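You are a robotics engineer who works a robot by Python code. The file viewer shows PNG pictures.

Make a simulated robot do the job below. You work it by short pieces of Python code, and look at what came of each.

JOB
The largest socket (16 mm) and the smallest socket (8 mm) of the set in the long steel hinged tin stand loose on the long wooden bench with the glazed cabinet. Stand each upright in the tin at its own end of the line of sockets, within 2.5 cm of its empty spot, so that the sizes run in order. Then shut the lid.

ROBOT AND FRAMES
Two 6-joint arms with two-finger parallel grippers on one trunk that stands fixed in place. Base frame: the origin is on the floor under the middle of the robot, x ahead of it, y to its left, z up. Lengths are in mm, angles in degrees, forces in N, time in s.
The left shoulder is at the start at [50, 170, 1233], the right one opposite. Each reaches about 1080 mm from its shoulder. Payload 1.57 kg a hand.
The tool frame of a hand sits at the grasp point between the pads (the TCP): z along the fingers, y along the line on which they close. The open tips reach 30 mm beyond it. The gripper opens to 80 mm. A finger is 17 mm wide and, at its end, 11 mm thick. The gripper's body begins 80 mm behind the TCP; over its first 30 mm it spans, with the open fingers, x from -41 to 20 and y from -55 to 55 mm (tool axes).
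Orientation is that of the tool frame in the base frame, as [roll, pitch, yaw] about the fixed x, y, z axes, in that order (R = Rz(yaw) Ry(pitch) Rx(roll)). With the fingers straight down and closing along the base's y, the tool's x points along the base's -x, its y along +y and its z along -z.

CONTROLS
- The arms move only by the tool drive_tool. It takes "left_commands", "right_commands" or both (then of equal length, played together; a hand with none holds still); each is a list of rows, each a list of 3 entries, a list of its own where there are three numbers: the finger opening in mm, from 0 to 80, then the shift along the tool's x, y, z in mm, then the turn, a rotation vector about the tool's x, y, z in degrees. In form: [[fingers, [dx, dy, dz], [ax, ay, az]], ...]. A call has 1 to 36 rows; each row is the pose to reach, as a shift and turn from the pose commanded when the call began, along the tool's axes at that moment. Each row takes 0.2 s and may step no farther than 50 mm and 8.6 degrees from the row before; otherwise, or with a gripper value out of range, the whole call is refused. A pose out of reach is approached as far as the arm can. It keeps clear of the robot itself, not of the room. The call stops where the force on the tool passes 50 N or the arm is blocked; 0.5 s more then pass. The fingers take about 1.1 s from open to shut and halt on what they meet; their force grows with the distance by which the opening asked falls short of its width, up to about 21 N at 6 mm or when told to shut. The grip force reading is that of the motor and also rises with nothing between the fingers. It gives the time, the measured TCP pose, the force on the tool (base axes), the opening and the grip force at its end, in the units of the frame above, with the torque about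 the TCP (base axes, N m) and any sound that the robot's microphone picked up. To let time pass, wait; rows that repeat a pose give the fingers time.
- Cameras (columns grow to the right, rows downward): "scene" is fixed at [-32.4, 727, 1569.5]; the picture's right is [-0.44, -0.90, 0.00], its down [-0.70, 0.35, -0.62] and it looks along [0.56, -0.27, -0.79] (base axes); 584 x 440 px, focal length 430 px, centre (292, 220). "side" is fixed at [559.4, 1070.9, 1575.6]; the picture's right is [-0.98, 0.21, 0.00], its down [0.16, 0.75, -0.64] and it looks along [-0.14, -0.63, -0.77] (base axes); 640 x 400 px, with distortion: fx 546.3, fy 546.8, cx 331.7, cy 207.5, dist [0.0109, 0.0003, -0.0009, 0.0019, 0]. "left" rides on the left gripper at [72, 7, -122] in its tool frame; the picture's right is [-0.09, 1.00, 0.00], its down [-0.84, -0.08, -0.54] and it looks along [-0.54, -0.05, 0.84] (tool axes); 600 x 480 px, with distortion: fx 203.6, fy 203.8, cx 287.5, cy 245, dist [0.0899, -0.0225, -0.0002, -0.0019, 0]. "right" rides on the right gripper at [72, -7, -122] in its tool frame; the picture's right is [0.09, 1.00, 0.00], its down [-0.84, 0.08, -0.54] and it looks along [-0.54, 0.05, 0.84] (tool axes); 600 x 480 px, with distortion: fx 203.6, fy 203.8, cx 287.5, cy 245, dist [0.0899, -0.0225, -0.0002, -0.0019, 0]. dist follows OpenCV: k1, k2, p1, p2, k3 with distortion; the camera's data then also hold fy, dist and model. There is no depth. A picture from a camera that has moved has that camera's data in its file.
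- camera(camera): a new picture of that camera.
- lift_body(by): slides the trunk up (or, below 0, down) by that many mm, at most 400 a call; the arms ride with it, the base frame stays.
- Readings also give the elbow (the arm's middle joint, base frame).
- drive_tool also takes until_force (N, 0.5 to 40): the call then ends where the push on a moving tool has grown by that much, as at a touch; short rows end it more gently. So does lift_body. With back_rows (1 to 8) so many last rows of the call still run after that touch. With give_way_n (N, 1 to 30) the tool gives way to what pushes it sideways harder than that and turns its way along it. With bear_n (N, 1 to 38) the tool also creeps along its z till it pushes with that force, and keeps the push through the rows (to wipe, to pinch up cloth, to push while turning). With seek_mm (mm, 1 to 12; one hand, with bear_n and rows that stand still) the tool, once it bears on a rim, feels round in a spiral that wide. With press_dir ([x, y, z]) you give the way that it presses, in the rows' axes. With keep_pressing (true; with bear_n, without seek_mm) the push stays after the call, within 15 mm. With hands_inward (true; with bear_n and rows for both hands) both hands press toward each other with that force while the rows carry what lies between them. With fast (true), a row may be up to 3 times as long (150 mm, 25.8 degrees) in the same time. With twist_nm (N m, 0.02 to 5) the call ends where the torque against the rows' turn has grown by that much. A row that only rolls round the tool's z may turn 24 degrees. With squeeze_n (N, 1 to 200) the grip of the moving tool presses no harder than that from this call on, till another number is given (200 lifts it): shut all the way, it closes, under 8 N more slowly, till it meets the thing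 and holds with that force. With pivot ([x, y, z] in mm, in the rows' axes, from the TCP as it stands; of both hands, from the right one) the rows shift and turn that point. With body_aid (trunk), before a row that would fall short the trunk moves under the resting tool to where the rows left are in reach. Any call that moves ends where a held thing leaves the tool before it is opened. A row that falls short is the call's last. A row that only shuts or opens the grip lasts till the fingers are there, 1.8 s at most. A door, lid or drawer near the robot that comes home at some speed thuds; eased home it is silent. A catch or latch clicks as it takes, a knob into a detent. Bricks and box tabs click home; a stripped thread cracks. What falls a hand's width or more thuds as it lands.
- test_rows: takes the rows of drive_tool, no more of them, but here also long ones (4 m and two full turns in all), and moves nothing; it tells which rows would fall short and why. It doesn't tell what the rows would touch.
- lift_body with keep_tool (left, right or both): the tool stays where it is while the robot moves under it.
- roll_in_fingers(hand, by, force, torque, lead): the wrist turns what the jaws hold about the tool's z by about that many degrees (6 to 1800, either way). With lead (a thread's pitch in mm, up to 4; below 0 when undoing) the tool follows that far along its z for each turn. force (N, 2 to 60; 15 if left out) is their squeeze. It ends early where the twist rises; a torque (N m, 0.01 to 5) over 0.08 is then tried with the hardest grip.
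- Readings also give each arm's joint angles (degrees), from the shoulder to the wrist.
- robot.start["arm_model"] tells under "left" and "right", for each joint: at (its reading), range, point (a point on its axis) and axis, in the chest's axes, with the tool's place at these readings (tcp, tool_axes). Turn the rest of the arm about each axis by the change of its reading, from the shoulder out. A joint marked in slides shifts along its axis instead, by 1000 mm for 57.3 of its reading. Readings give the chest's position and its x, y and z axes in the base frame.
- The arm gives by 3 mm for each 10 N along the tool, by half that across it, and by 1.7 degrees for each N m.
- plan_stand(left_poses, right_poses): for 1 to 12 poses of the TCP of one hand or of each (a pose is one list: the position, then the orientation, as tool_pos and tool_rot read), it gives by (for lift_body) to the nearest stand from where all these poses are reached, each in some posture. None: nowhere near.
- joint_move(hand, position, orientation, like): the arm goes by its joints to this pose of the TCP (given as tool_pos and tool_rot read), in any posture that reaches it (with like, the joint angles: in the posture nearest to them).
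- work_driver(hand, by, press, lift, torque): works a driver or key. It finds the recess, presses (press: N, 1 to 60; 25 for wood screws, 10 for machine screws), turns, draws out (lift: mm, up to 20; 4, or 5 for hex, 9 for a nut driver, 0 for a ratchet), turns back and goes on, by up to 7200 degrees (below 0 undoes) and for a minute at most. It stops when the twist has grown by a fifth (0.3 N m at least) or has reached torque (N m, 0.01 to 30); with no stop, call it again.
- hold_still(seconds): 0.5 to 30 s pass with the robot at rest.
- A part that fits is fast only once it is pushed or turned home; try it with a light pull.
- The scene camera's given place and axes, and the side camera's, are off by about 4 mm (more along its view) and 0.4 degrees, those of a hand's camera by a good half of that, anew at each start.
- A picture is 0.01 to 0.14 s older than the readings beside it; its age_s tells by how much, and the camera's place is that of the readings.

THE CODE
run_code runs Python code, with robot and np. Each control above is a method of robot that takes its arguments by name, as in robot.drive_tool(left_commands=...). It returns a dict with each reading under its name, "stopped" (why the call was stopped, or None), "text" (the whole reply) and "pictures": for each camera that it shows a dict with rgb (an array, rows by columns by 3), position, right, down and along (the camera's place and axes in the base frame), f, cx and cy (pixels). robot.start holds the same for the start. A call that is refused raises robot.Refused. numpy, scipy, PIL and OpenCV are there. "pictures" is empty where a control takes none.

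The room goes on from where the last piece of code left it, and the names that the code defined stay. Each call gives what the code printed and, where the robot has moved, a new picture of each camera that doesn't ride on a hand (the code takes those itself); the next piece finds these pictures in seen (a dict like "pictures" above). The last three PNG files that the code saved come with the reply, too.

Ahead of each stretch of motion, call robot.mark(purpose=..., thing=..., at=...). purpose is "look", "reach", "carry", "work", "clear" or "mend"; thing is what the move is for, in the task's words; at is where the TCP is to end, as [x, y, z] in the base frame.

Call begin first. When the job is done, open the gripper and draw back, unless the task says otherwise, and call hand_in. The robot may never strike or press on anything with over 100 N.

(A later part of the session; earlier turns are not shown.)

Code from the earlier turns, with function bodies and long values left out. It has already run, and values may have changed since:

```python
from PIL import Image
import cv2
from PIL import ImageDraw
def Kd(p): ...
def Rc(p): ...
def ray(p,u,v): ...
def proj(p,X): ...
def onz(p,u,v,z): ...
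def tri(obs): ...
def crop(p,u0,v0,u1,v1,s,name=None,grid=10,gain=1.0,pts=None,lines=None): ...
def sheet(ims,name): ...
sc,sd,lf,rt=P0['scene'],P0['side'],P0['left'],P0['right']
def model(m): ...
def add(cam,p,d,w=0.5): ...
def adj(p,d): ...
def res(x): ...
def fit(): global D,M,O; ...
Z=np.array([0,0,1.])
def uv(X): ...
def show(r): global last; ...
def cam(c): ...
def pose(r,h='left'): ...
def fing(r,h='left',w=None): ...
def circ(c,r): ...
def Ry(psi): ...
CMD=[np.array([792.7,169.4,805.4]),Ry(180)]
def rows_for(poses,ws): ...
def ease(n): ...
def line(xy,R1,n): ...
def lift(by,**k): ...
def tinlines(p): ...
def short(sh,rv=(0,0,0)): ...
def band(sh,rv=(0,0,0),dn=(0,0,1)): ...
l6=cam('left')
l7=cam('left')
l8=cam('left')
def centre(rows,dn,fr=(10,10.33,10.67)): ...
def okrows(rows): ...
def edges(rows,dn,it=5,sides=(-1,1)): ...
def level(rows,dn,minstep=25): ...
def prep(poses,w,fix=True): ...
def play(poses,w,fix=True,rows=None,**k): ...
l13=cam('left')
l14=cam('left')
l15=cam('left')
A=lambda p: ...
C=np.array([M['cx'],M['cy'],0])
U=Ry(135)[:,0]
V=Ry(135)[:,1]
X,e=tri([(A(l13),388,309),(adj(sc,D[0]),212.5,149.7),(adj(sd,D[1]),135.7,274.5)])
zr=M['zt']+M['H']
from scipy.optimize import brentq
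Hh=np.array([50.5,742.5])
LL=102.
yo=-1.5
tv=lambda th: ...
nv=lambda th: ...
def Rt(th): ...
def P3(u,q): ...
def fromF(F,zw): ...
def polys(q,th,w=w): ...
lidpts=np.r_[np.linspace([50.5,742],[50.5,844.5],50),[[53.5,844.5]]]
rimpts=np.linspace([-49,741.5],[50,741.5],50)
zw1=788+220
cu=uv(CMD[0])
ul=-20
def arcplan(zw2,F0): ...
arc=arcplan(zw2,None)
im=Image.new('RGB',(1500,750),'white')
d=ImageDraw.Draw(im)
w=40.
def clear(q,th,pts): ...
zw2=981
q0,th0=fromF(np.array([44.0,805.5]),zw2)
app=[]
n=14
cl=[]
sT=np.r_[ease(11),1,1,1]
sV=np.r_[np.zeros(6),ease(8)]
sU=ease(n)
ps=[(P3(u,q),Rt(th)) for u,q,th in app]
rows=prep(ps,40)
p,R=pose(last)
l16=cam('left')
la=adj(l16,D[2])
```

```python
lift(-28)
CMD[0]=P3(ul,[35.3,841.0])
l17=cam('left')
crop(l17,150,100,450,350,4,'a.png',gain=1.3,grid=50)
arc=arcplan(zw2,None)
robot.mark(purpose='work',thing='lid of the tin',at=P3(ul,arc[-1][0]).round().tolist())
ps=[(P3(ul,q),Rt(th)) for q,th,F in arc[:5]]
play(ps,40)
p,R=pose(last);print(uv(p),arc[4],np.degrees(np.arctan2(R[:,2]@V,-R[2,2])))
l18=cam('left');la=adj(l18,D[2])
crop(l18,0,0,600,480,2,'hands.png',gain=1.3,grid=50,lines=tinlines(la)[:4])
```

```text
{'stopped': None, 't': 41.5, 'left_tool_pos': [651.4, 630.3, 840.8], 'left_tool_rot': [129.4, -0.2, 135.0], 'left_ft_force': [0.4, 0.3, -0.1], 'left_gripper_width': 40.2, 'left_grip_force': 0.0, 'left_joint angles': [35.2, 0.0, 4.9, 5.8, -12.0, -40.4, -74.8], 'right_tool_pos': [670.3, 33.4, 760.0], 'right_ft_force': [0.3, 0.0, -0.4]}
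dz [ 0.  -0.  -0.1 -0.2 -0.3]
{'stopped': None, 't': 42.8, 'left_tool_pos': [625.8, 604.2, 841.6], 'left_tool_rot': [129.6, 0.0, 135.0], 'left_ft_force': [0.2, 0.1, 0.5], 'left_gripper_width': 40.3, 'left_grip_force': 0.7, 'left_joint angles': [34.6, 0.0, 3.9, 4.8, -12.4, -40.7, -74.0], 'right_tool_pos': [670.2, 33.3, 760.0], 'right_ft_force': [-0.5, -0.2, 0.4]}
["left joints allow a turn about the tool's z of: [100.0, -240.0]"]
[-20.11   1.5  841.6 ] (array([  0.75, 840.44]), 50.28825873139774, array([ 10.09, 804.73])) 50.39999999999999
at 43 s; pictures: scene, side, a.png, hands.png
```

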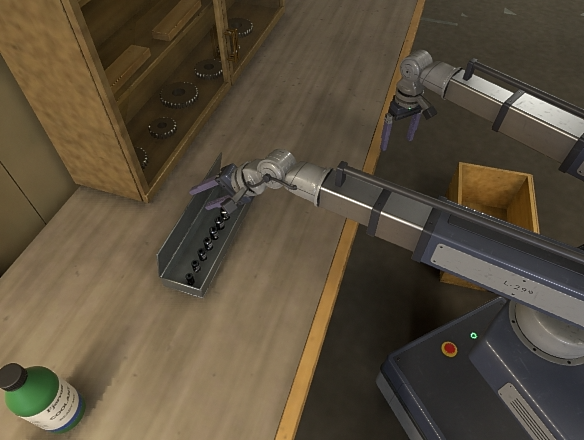

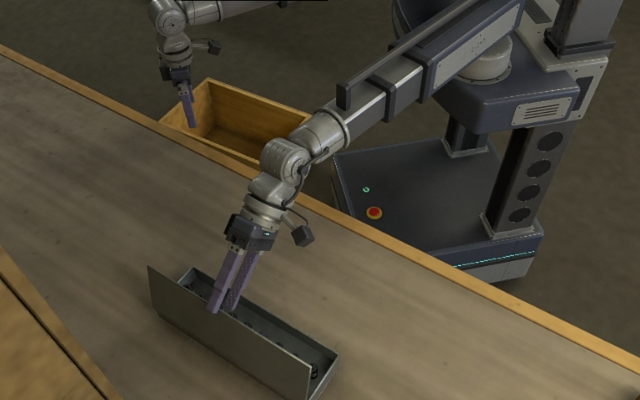

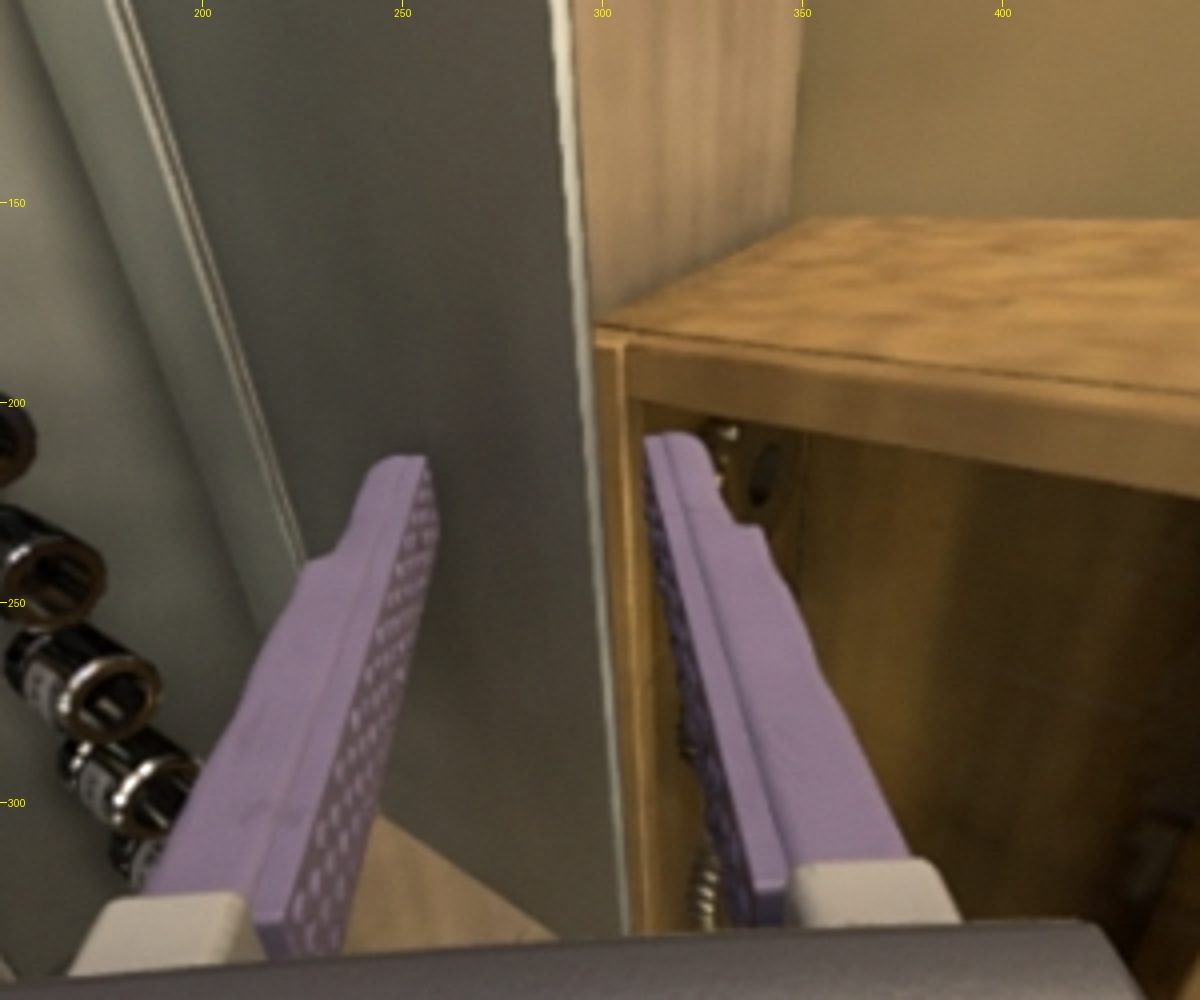

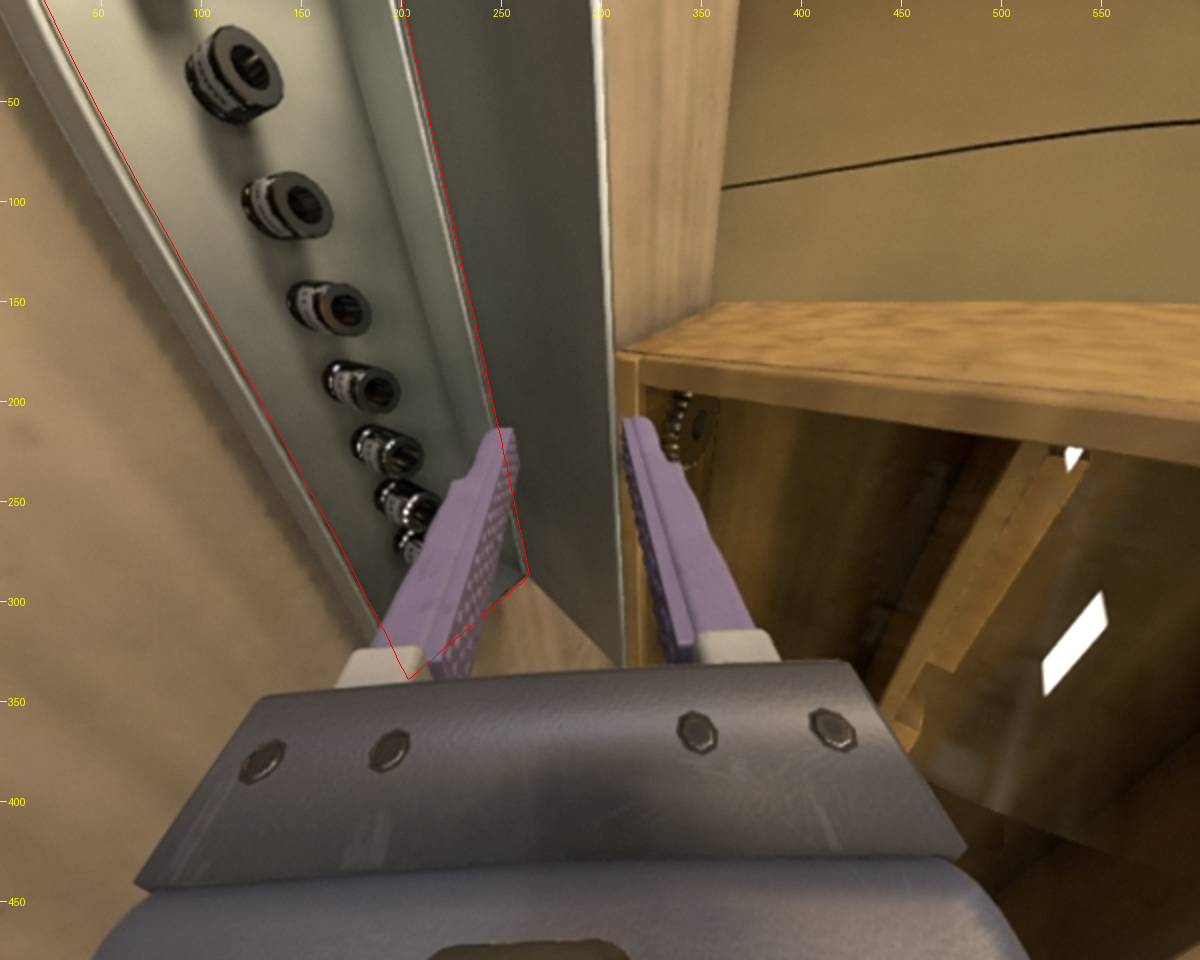

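```python
ps=[(P3(ul,q),Rt(th)) for q,th,F in arc[5:]]
ps.append((ps[-1][0]-2.5*V,ps[-1][1]))
play(ps,40)
p,R=pose(last);print(uv(p),arc[-1],np.degrees(np.arctan2(R[:,2]@V,-R[2,2])))
l19=cam('left');la=adj(l19,D[2])
crop(l19,0,0,600,480,2,'hands.png',gain=1.3,grid=50,lines=tinlines(la)[:4])
crop(cam('scene'),135,140,270,310,7,'a.png',gain=1.5)
crop(cam('side'),125,255,350,400,6,'b.png',gain=1.6)
```

```text
dz [0.5 0.4 0.4 0.3 0.2 0.1 0.2 0.2 0.3 0.6 0.8 0.9 1.  1.1 1.2 1. ]
{'stopped': None, 't': 46.4, 'left_tool_pos': [586.3, 566.3, 779.5], 'left_tool_rot': [155.9, 0.2, 135.0], 'left_ft_force': [0.0, 0.0, -0.2], 'left_gripper_width': 40.2, 'left_grip_force': 0.0, 'left_joint angles': [35.2, 0.0, 4.6, 5.5, -4.2, -66.2, -79.3], 'right_tool_pos': [670.3, 33.4, 760.0], 'right_ft_force': [-0.5, -0.3, 0.1]}
["left joints allow a turn about the tool's z of: [90.0, -250.0]", 'heard: thud']
[-18.98 -53.23 779.5 ] (array([-51.62, 780.16]), 24.091416089890117, array([-59, 744])) 24.1001301106353
at 46 s; pictures: scene, side, hands.png, a.png, b.png
```

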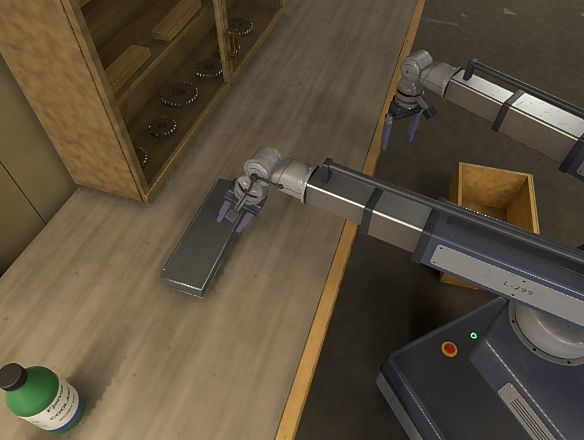

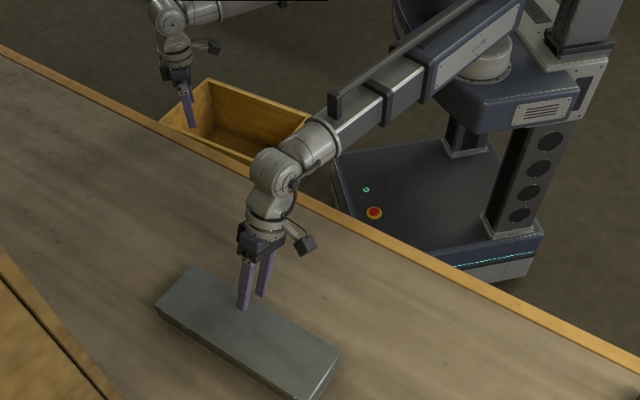

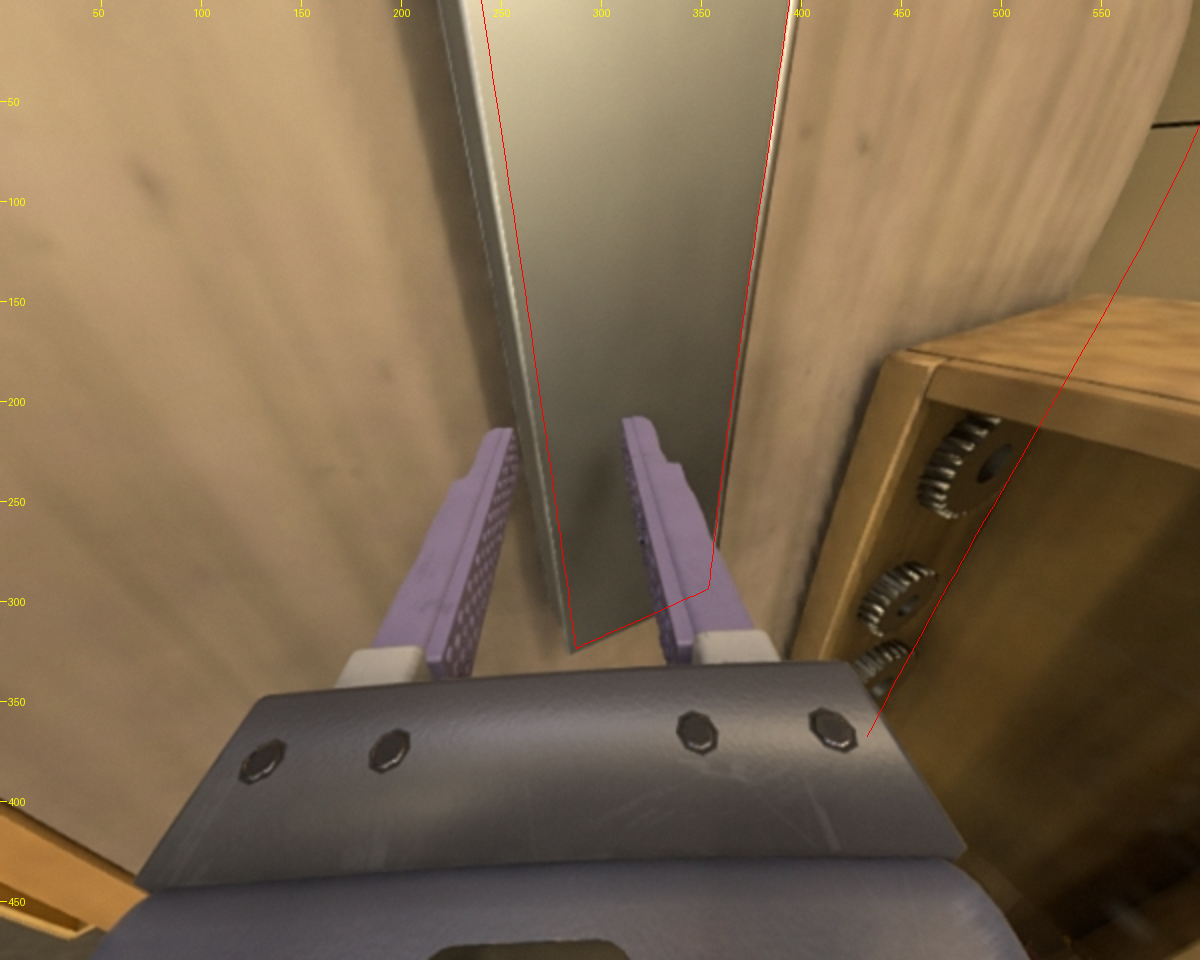

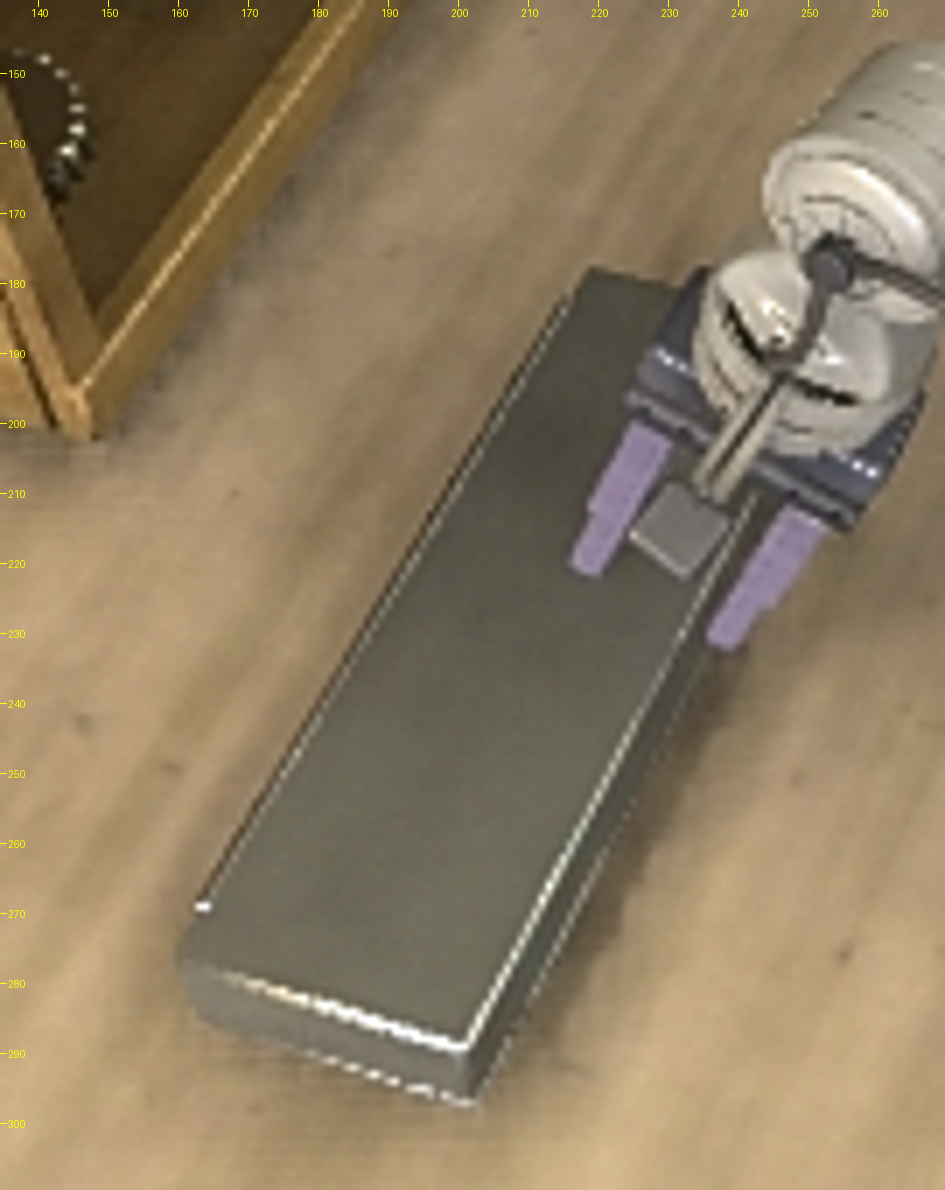

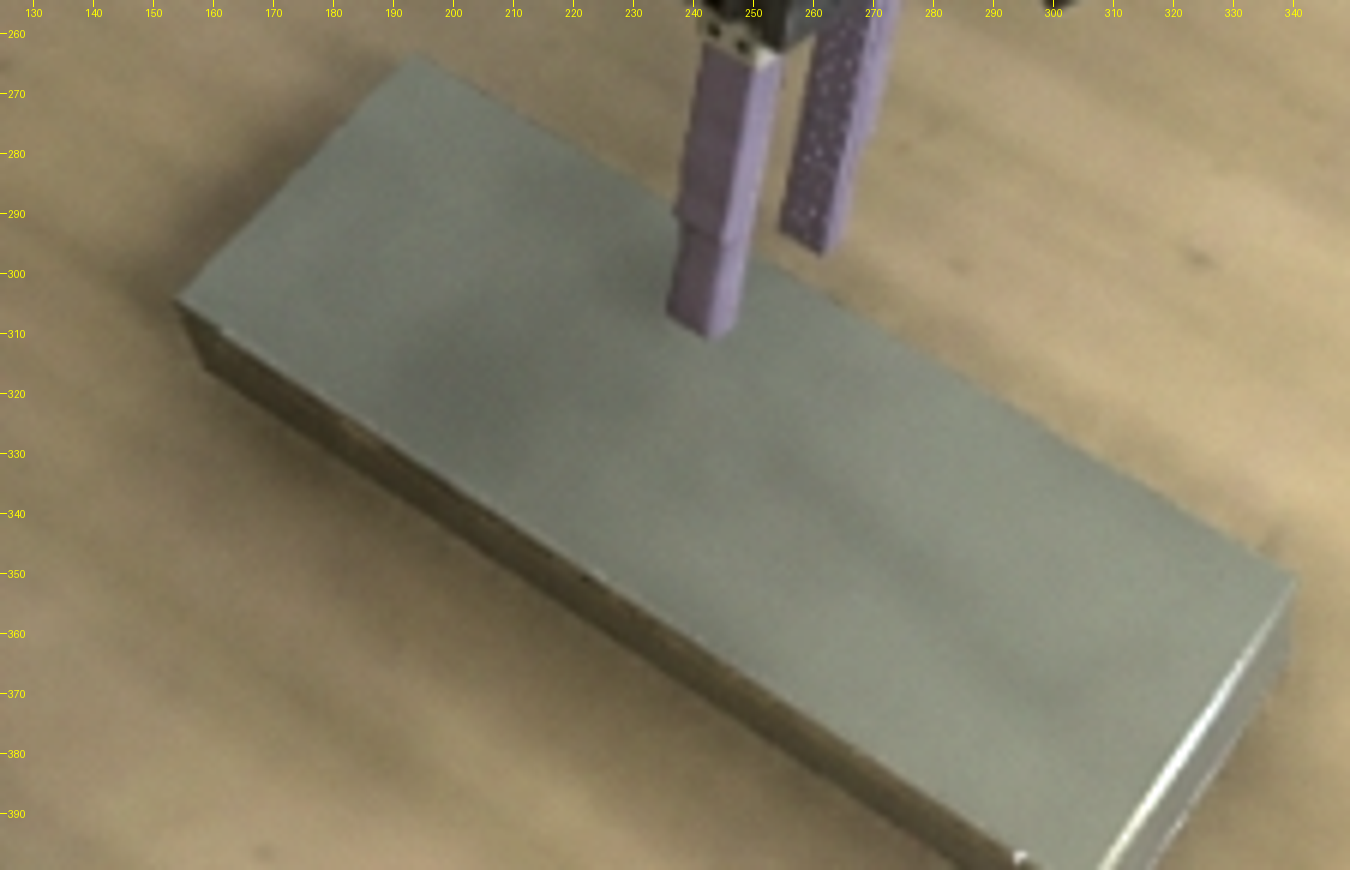

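```python
end=P3(ul-40,[-170,860])
robot.mark(purpose='clear',thing='lid of the tin',at=end.round().tolist())
lift(80)
play(line(end,CMD[1],7),80,squeeze_n=200)
s2,d2=cam('scene'),cam('side')
Hc=lambda k,dv:O[k]+3.5*Z+dv*V
top=[Hc('frontBig',-3),Hc('frontSmall',-3),Hc('hingeSmall',1),Hc('hingeBig',1)]
crop(s2,135,140,270,310,7,'a.png',gain=1.5,pts=proj(adj(s2,D[0]),top+[O['frontSmall0'],O['hingeSmall0']]))
crop(d2,125,255,350,400,6,'b.png',gain=1.6,pts=proj(adj(d2,D[1]),top))
crop(cam('left'),200,0,600,400,3,'hands.png',gain=1.3,grid=50)
X,e=tri([(adj(s2,D[0]),201,289.3),(adj(d2,D[1]),340.3,350.7)]);print('lid front corner',uv(X),e,'rim',zr)
```

```text
{'stopped': None, 't': 47.9, 'left_tool_pos': [585.6, 565.1, 860.0], 'left_tool_rot': [156.0, 0.0, 135.0], 'left_ft_force': [0.3, 0.2, -0.8], 'left_gripper_width': 40.2, 'left_grip_force': 0.1, 'left_joint angles': [35.0, 0.0, 4.7, 5.5, -4.6, -66.4, -79.1], 'right_tool_pos': [672.3, 33.6, 841.6], 'right_ft_force': [0.6, 0.5, 0.1]}
dz [ 0.1 -0.  -0.2 -0.4 -0.5 -0.6 -0.4]
{'stopped': None, 't': 49.8, 'left_tool_pos': [532.6, 456.5, 860.0], 'left_tool_rot': [156.0, 0.0, 135.0], 'left_ft_force': [0.5, -0.1, 0.4], 'left_gripper_width': 80.1, 'left_grip_force': 0.0, 'left_joint angles': [27.9, 0.0, 1.7, 2.6, -7.6, -67.1, -71.4], 'right_tool_pos': [672.2, 33.6, 841.8], 'right_ft_force': [0.5, 0.5, -0.1]}
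["left joints allow a turn about the tool's z of: [100.0, -240.0]"]
lid front corner [158.82 -52.82 744.66] [0.3, 0.3] rim 741.5090531531578
at 50 s; pictures: scene, side, a.png, b.png, hands.png
```

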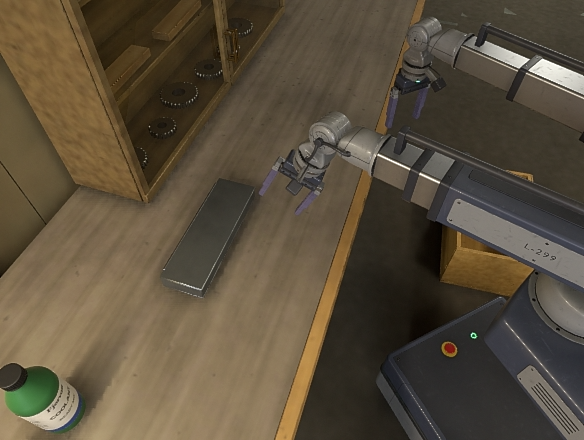

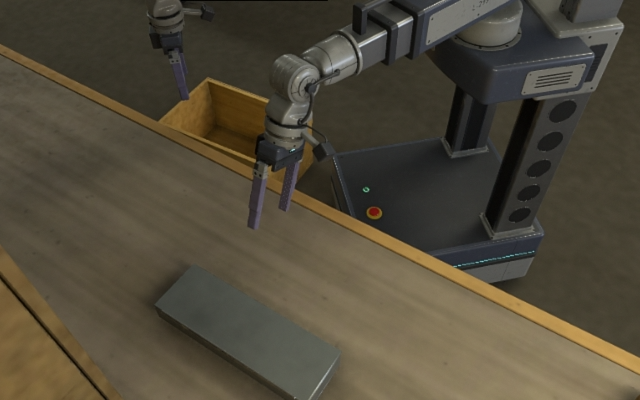

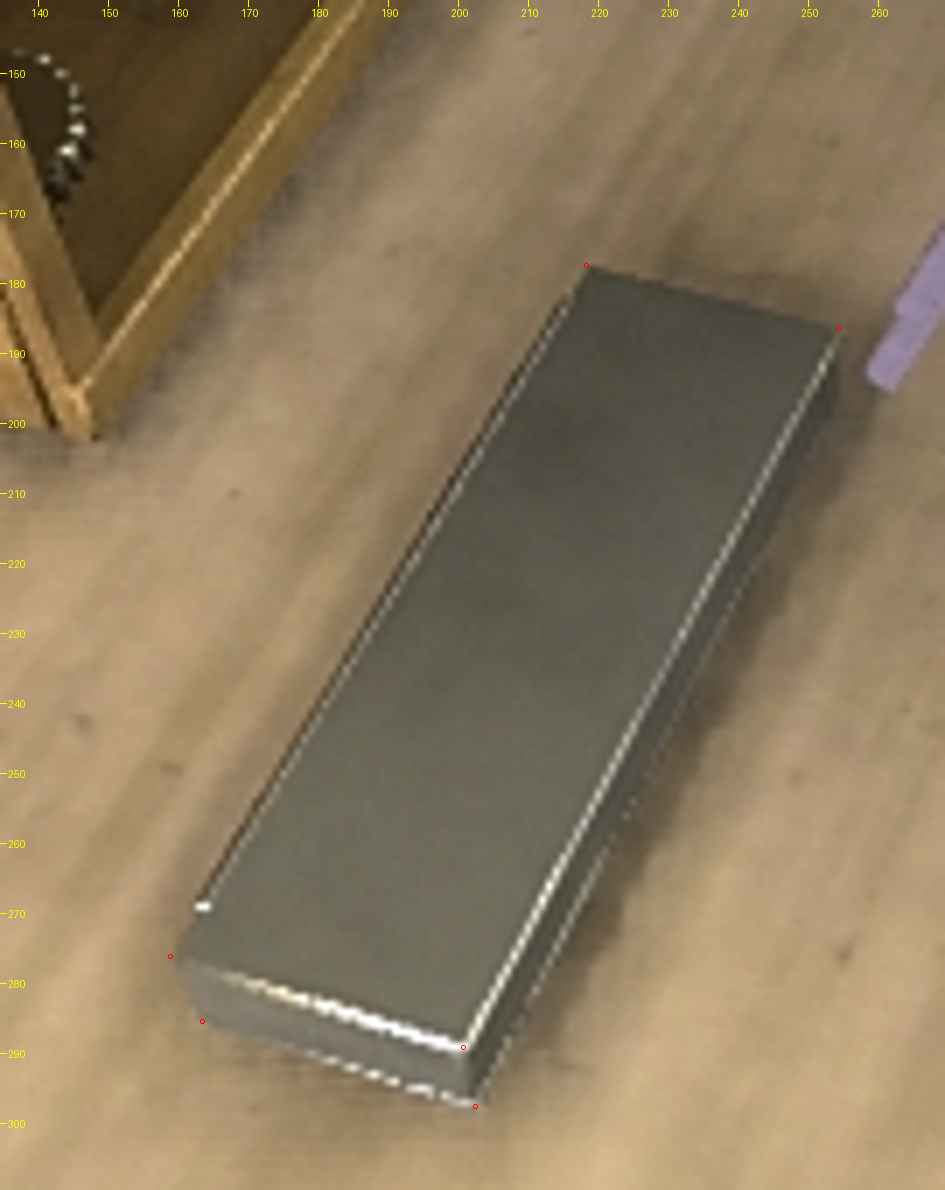

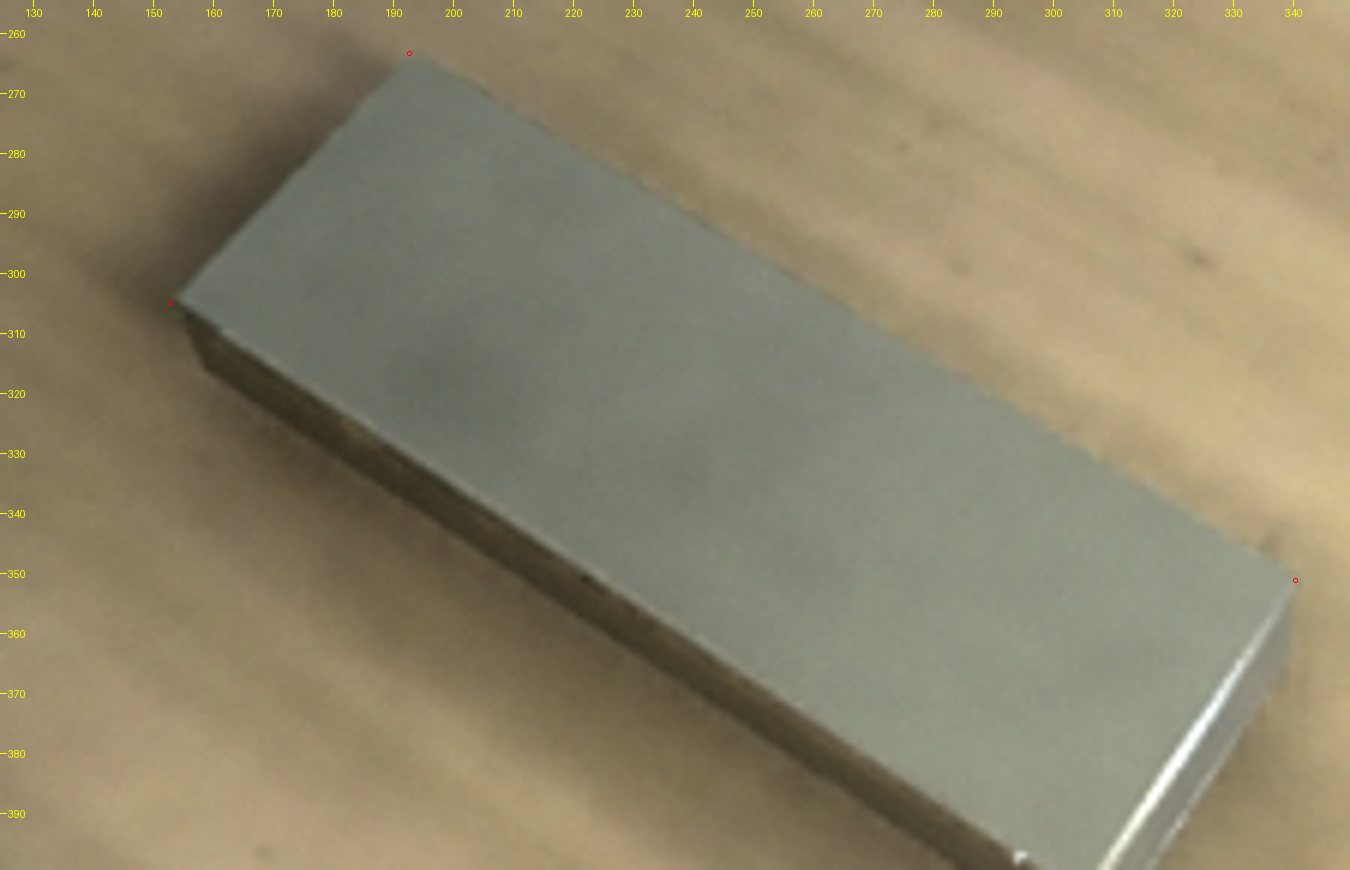

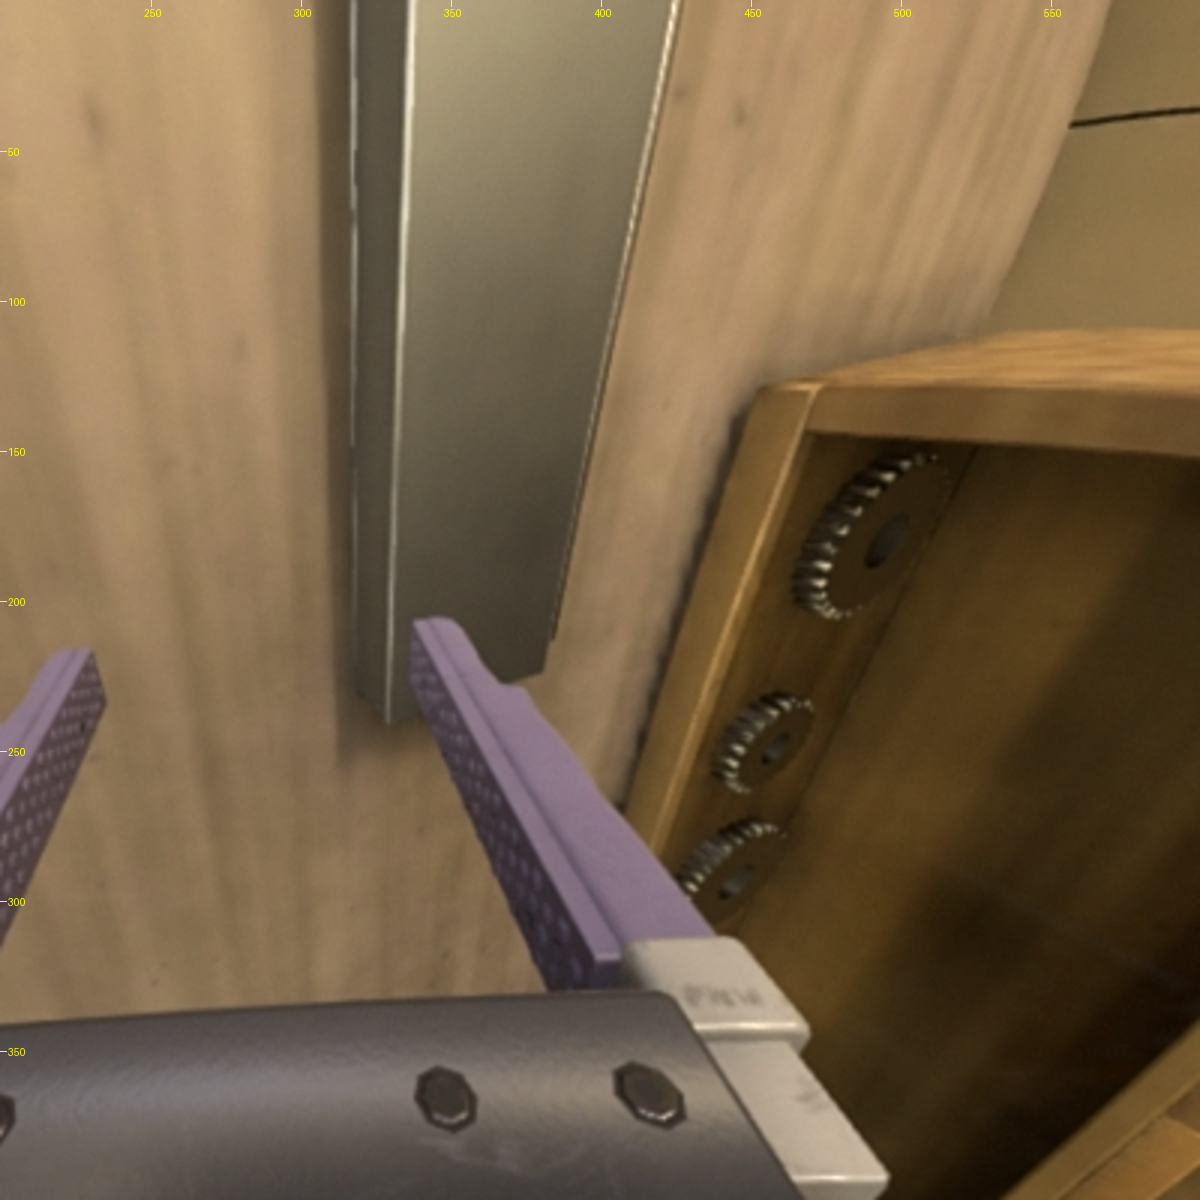

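Request:
hand_in()

```text
Handed in.
```

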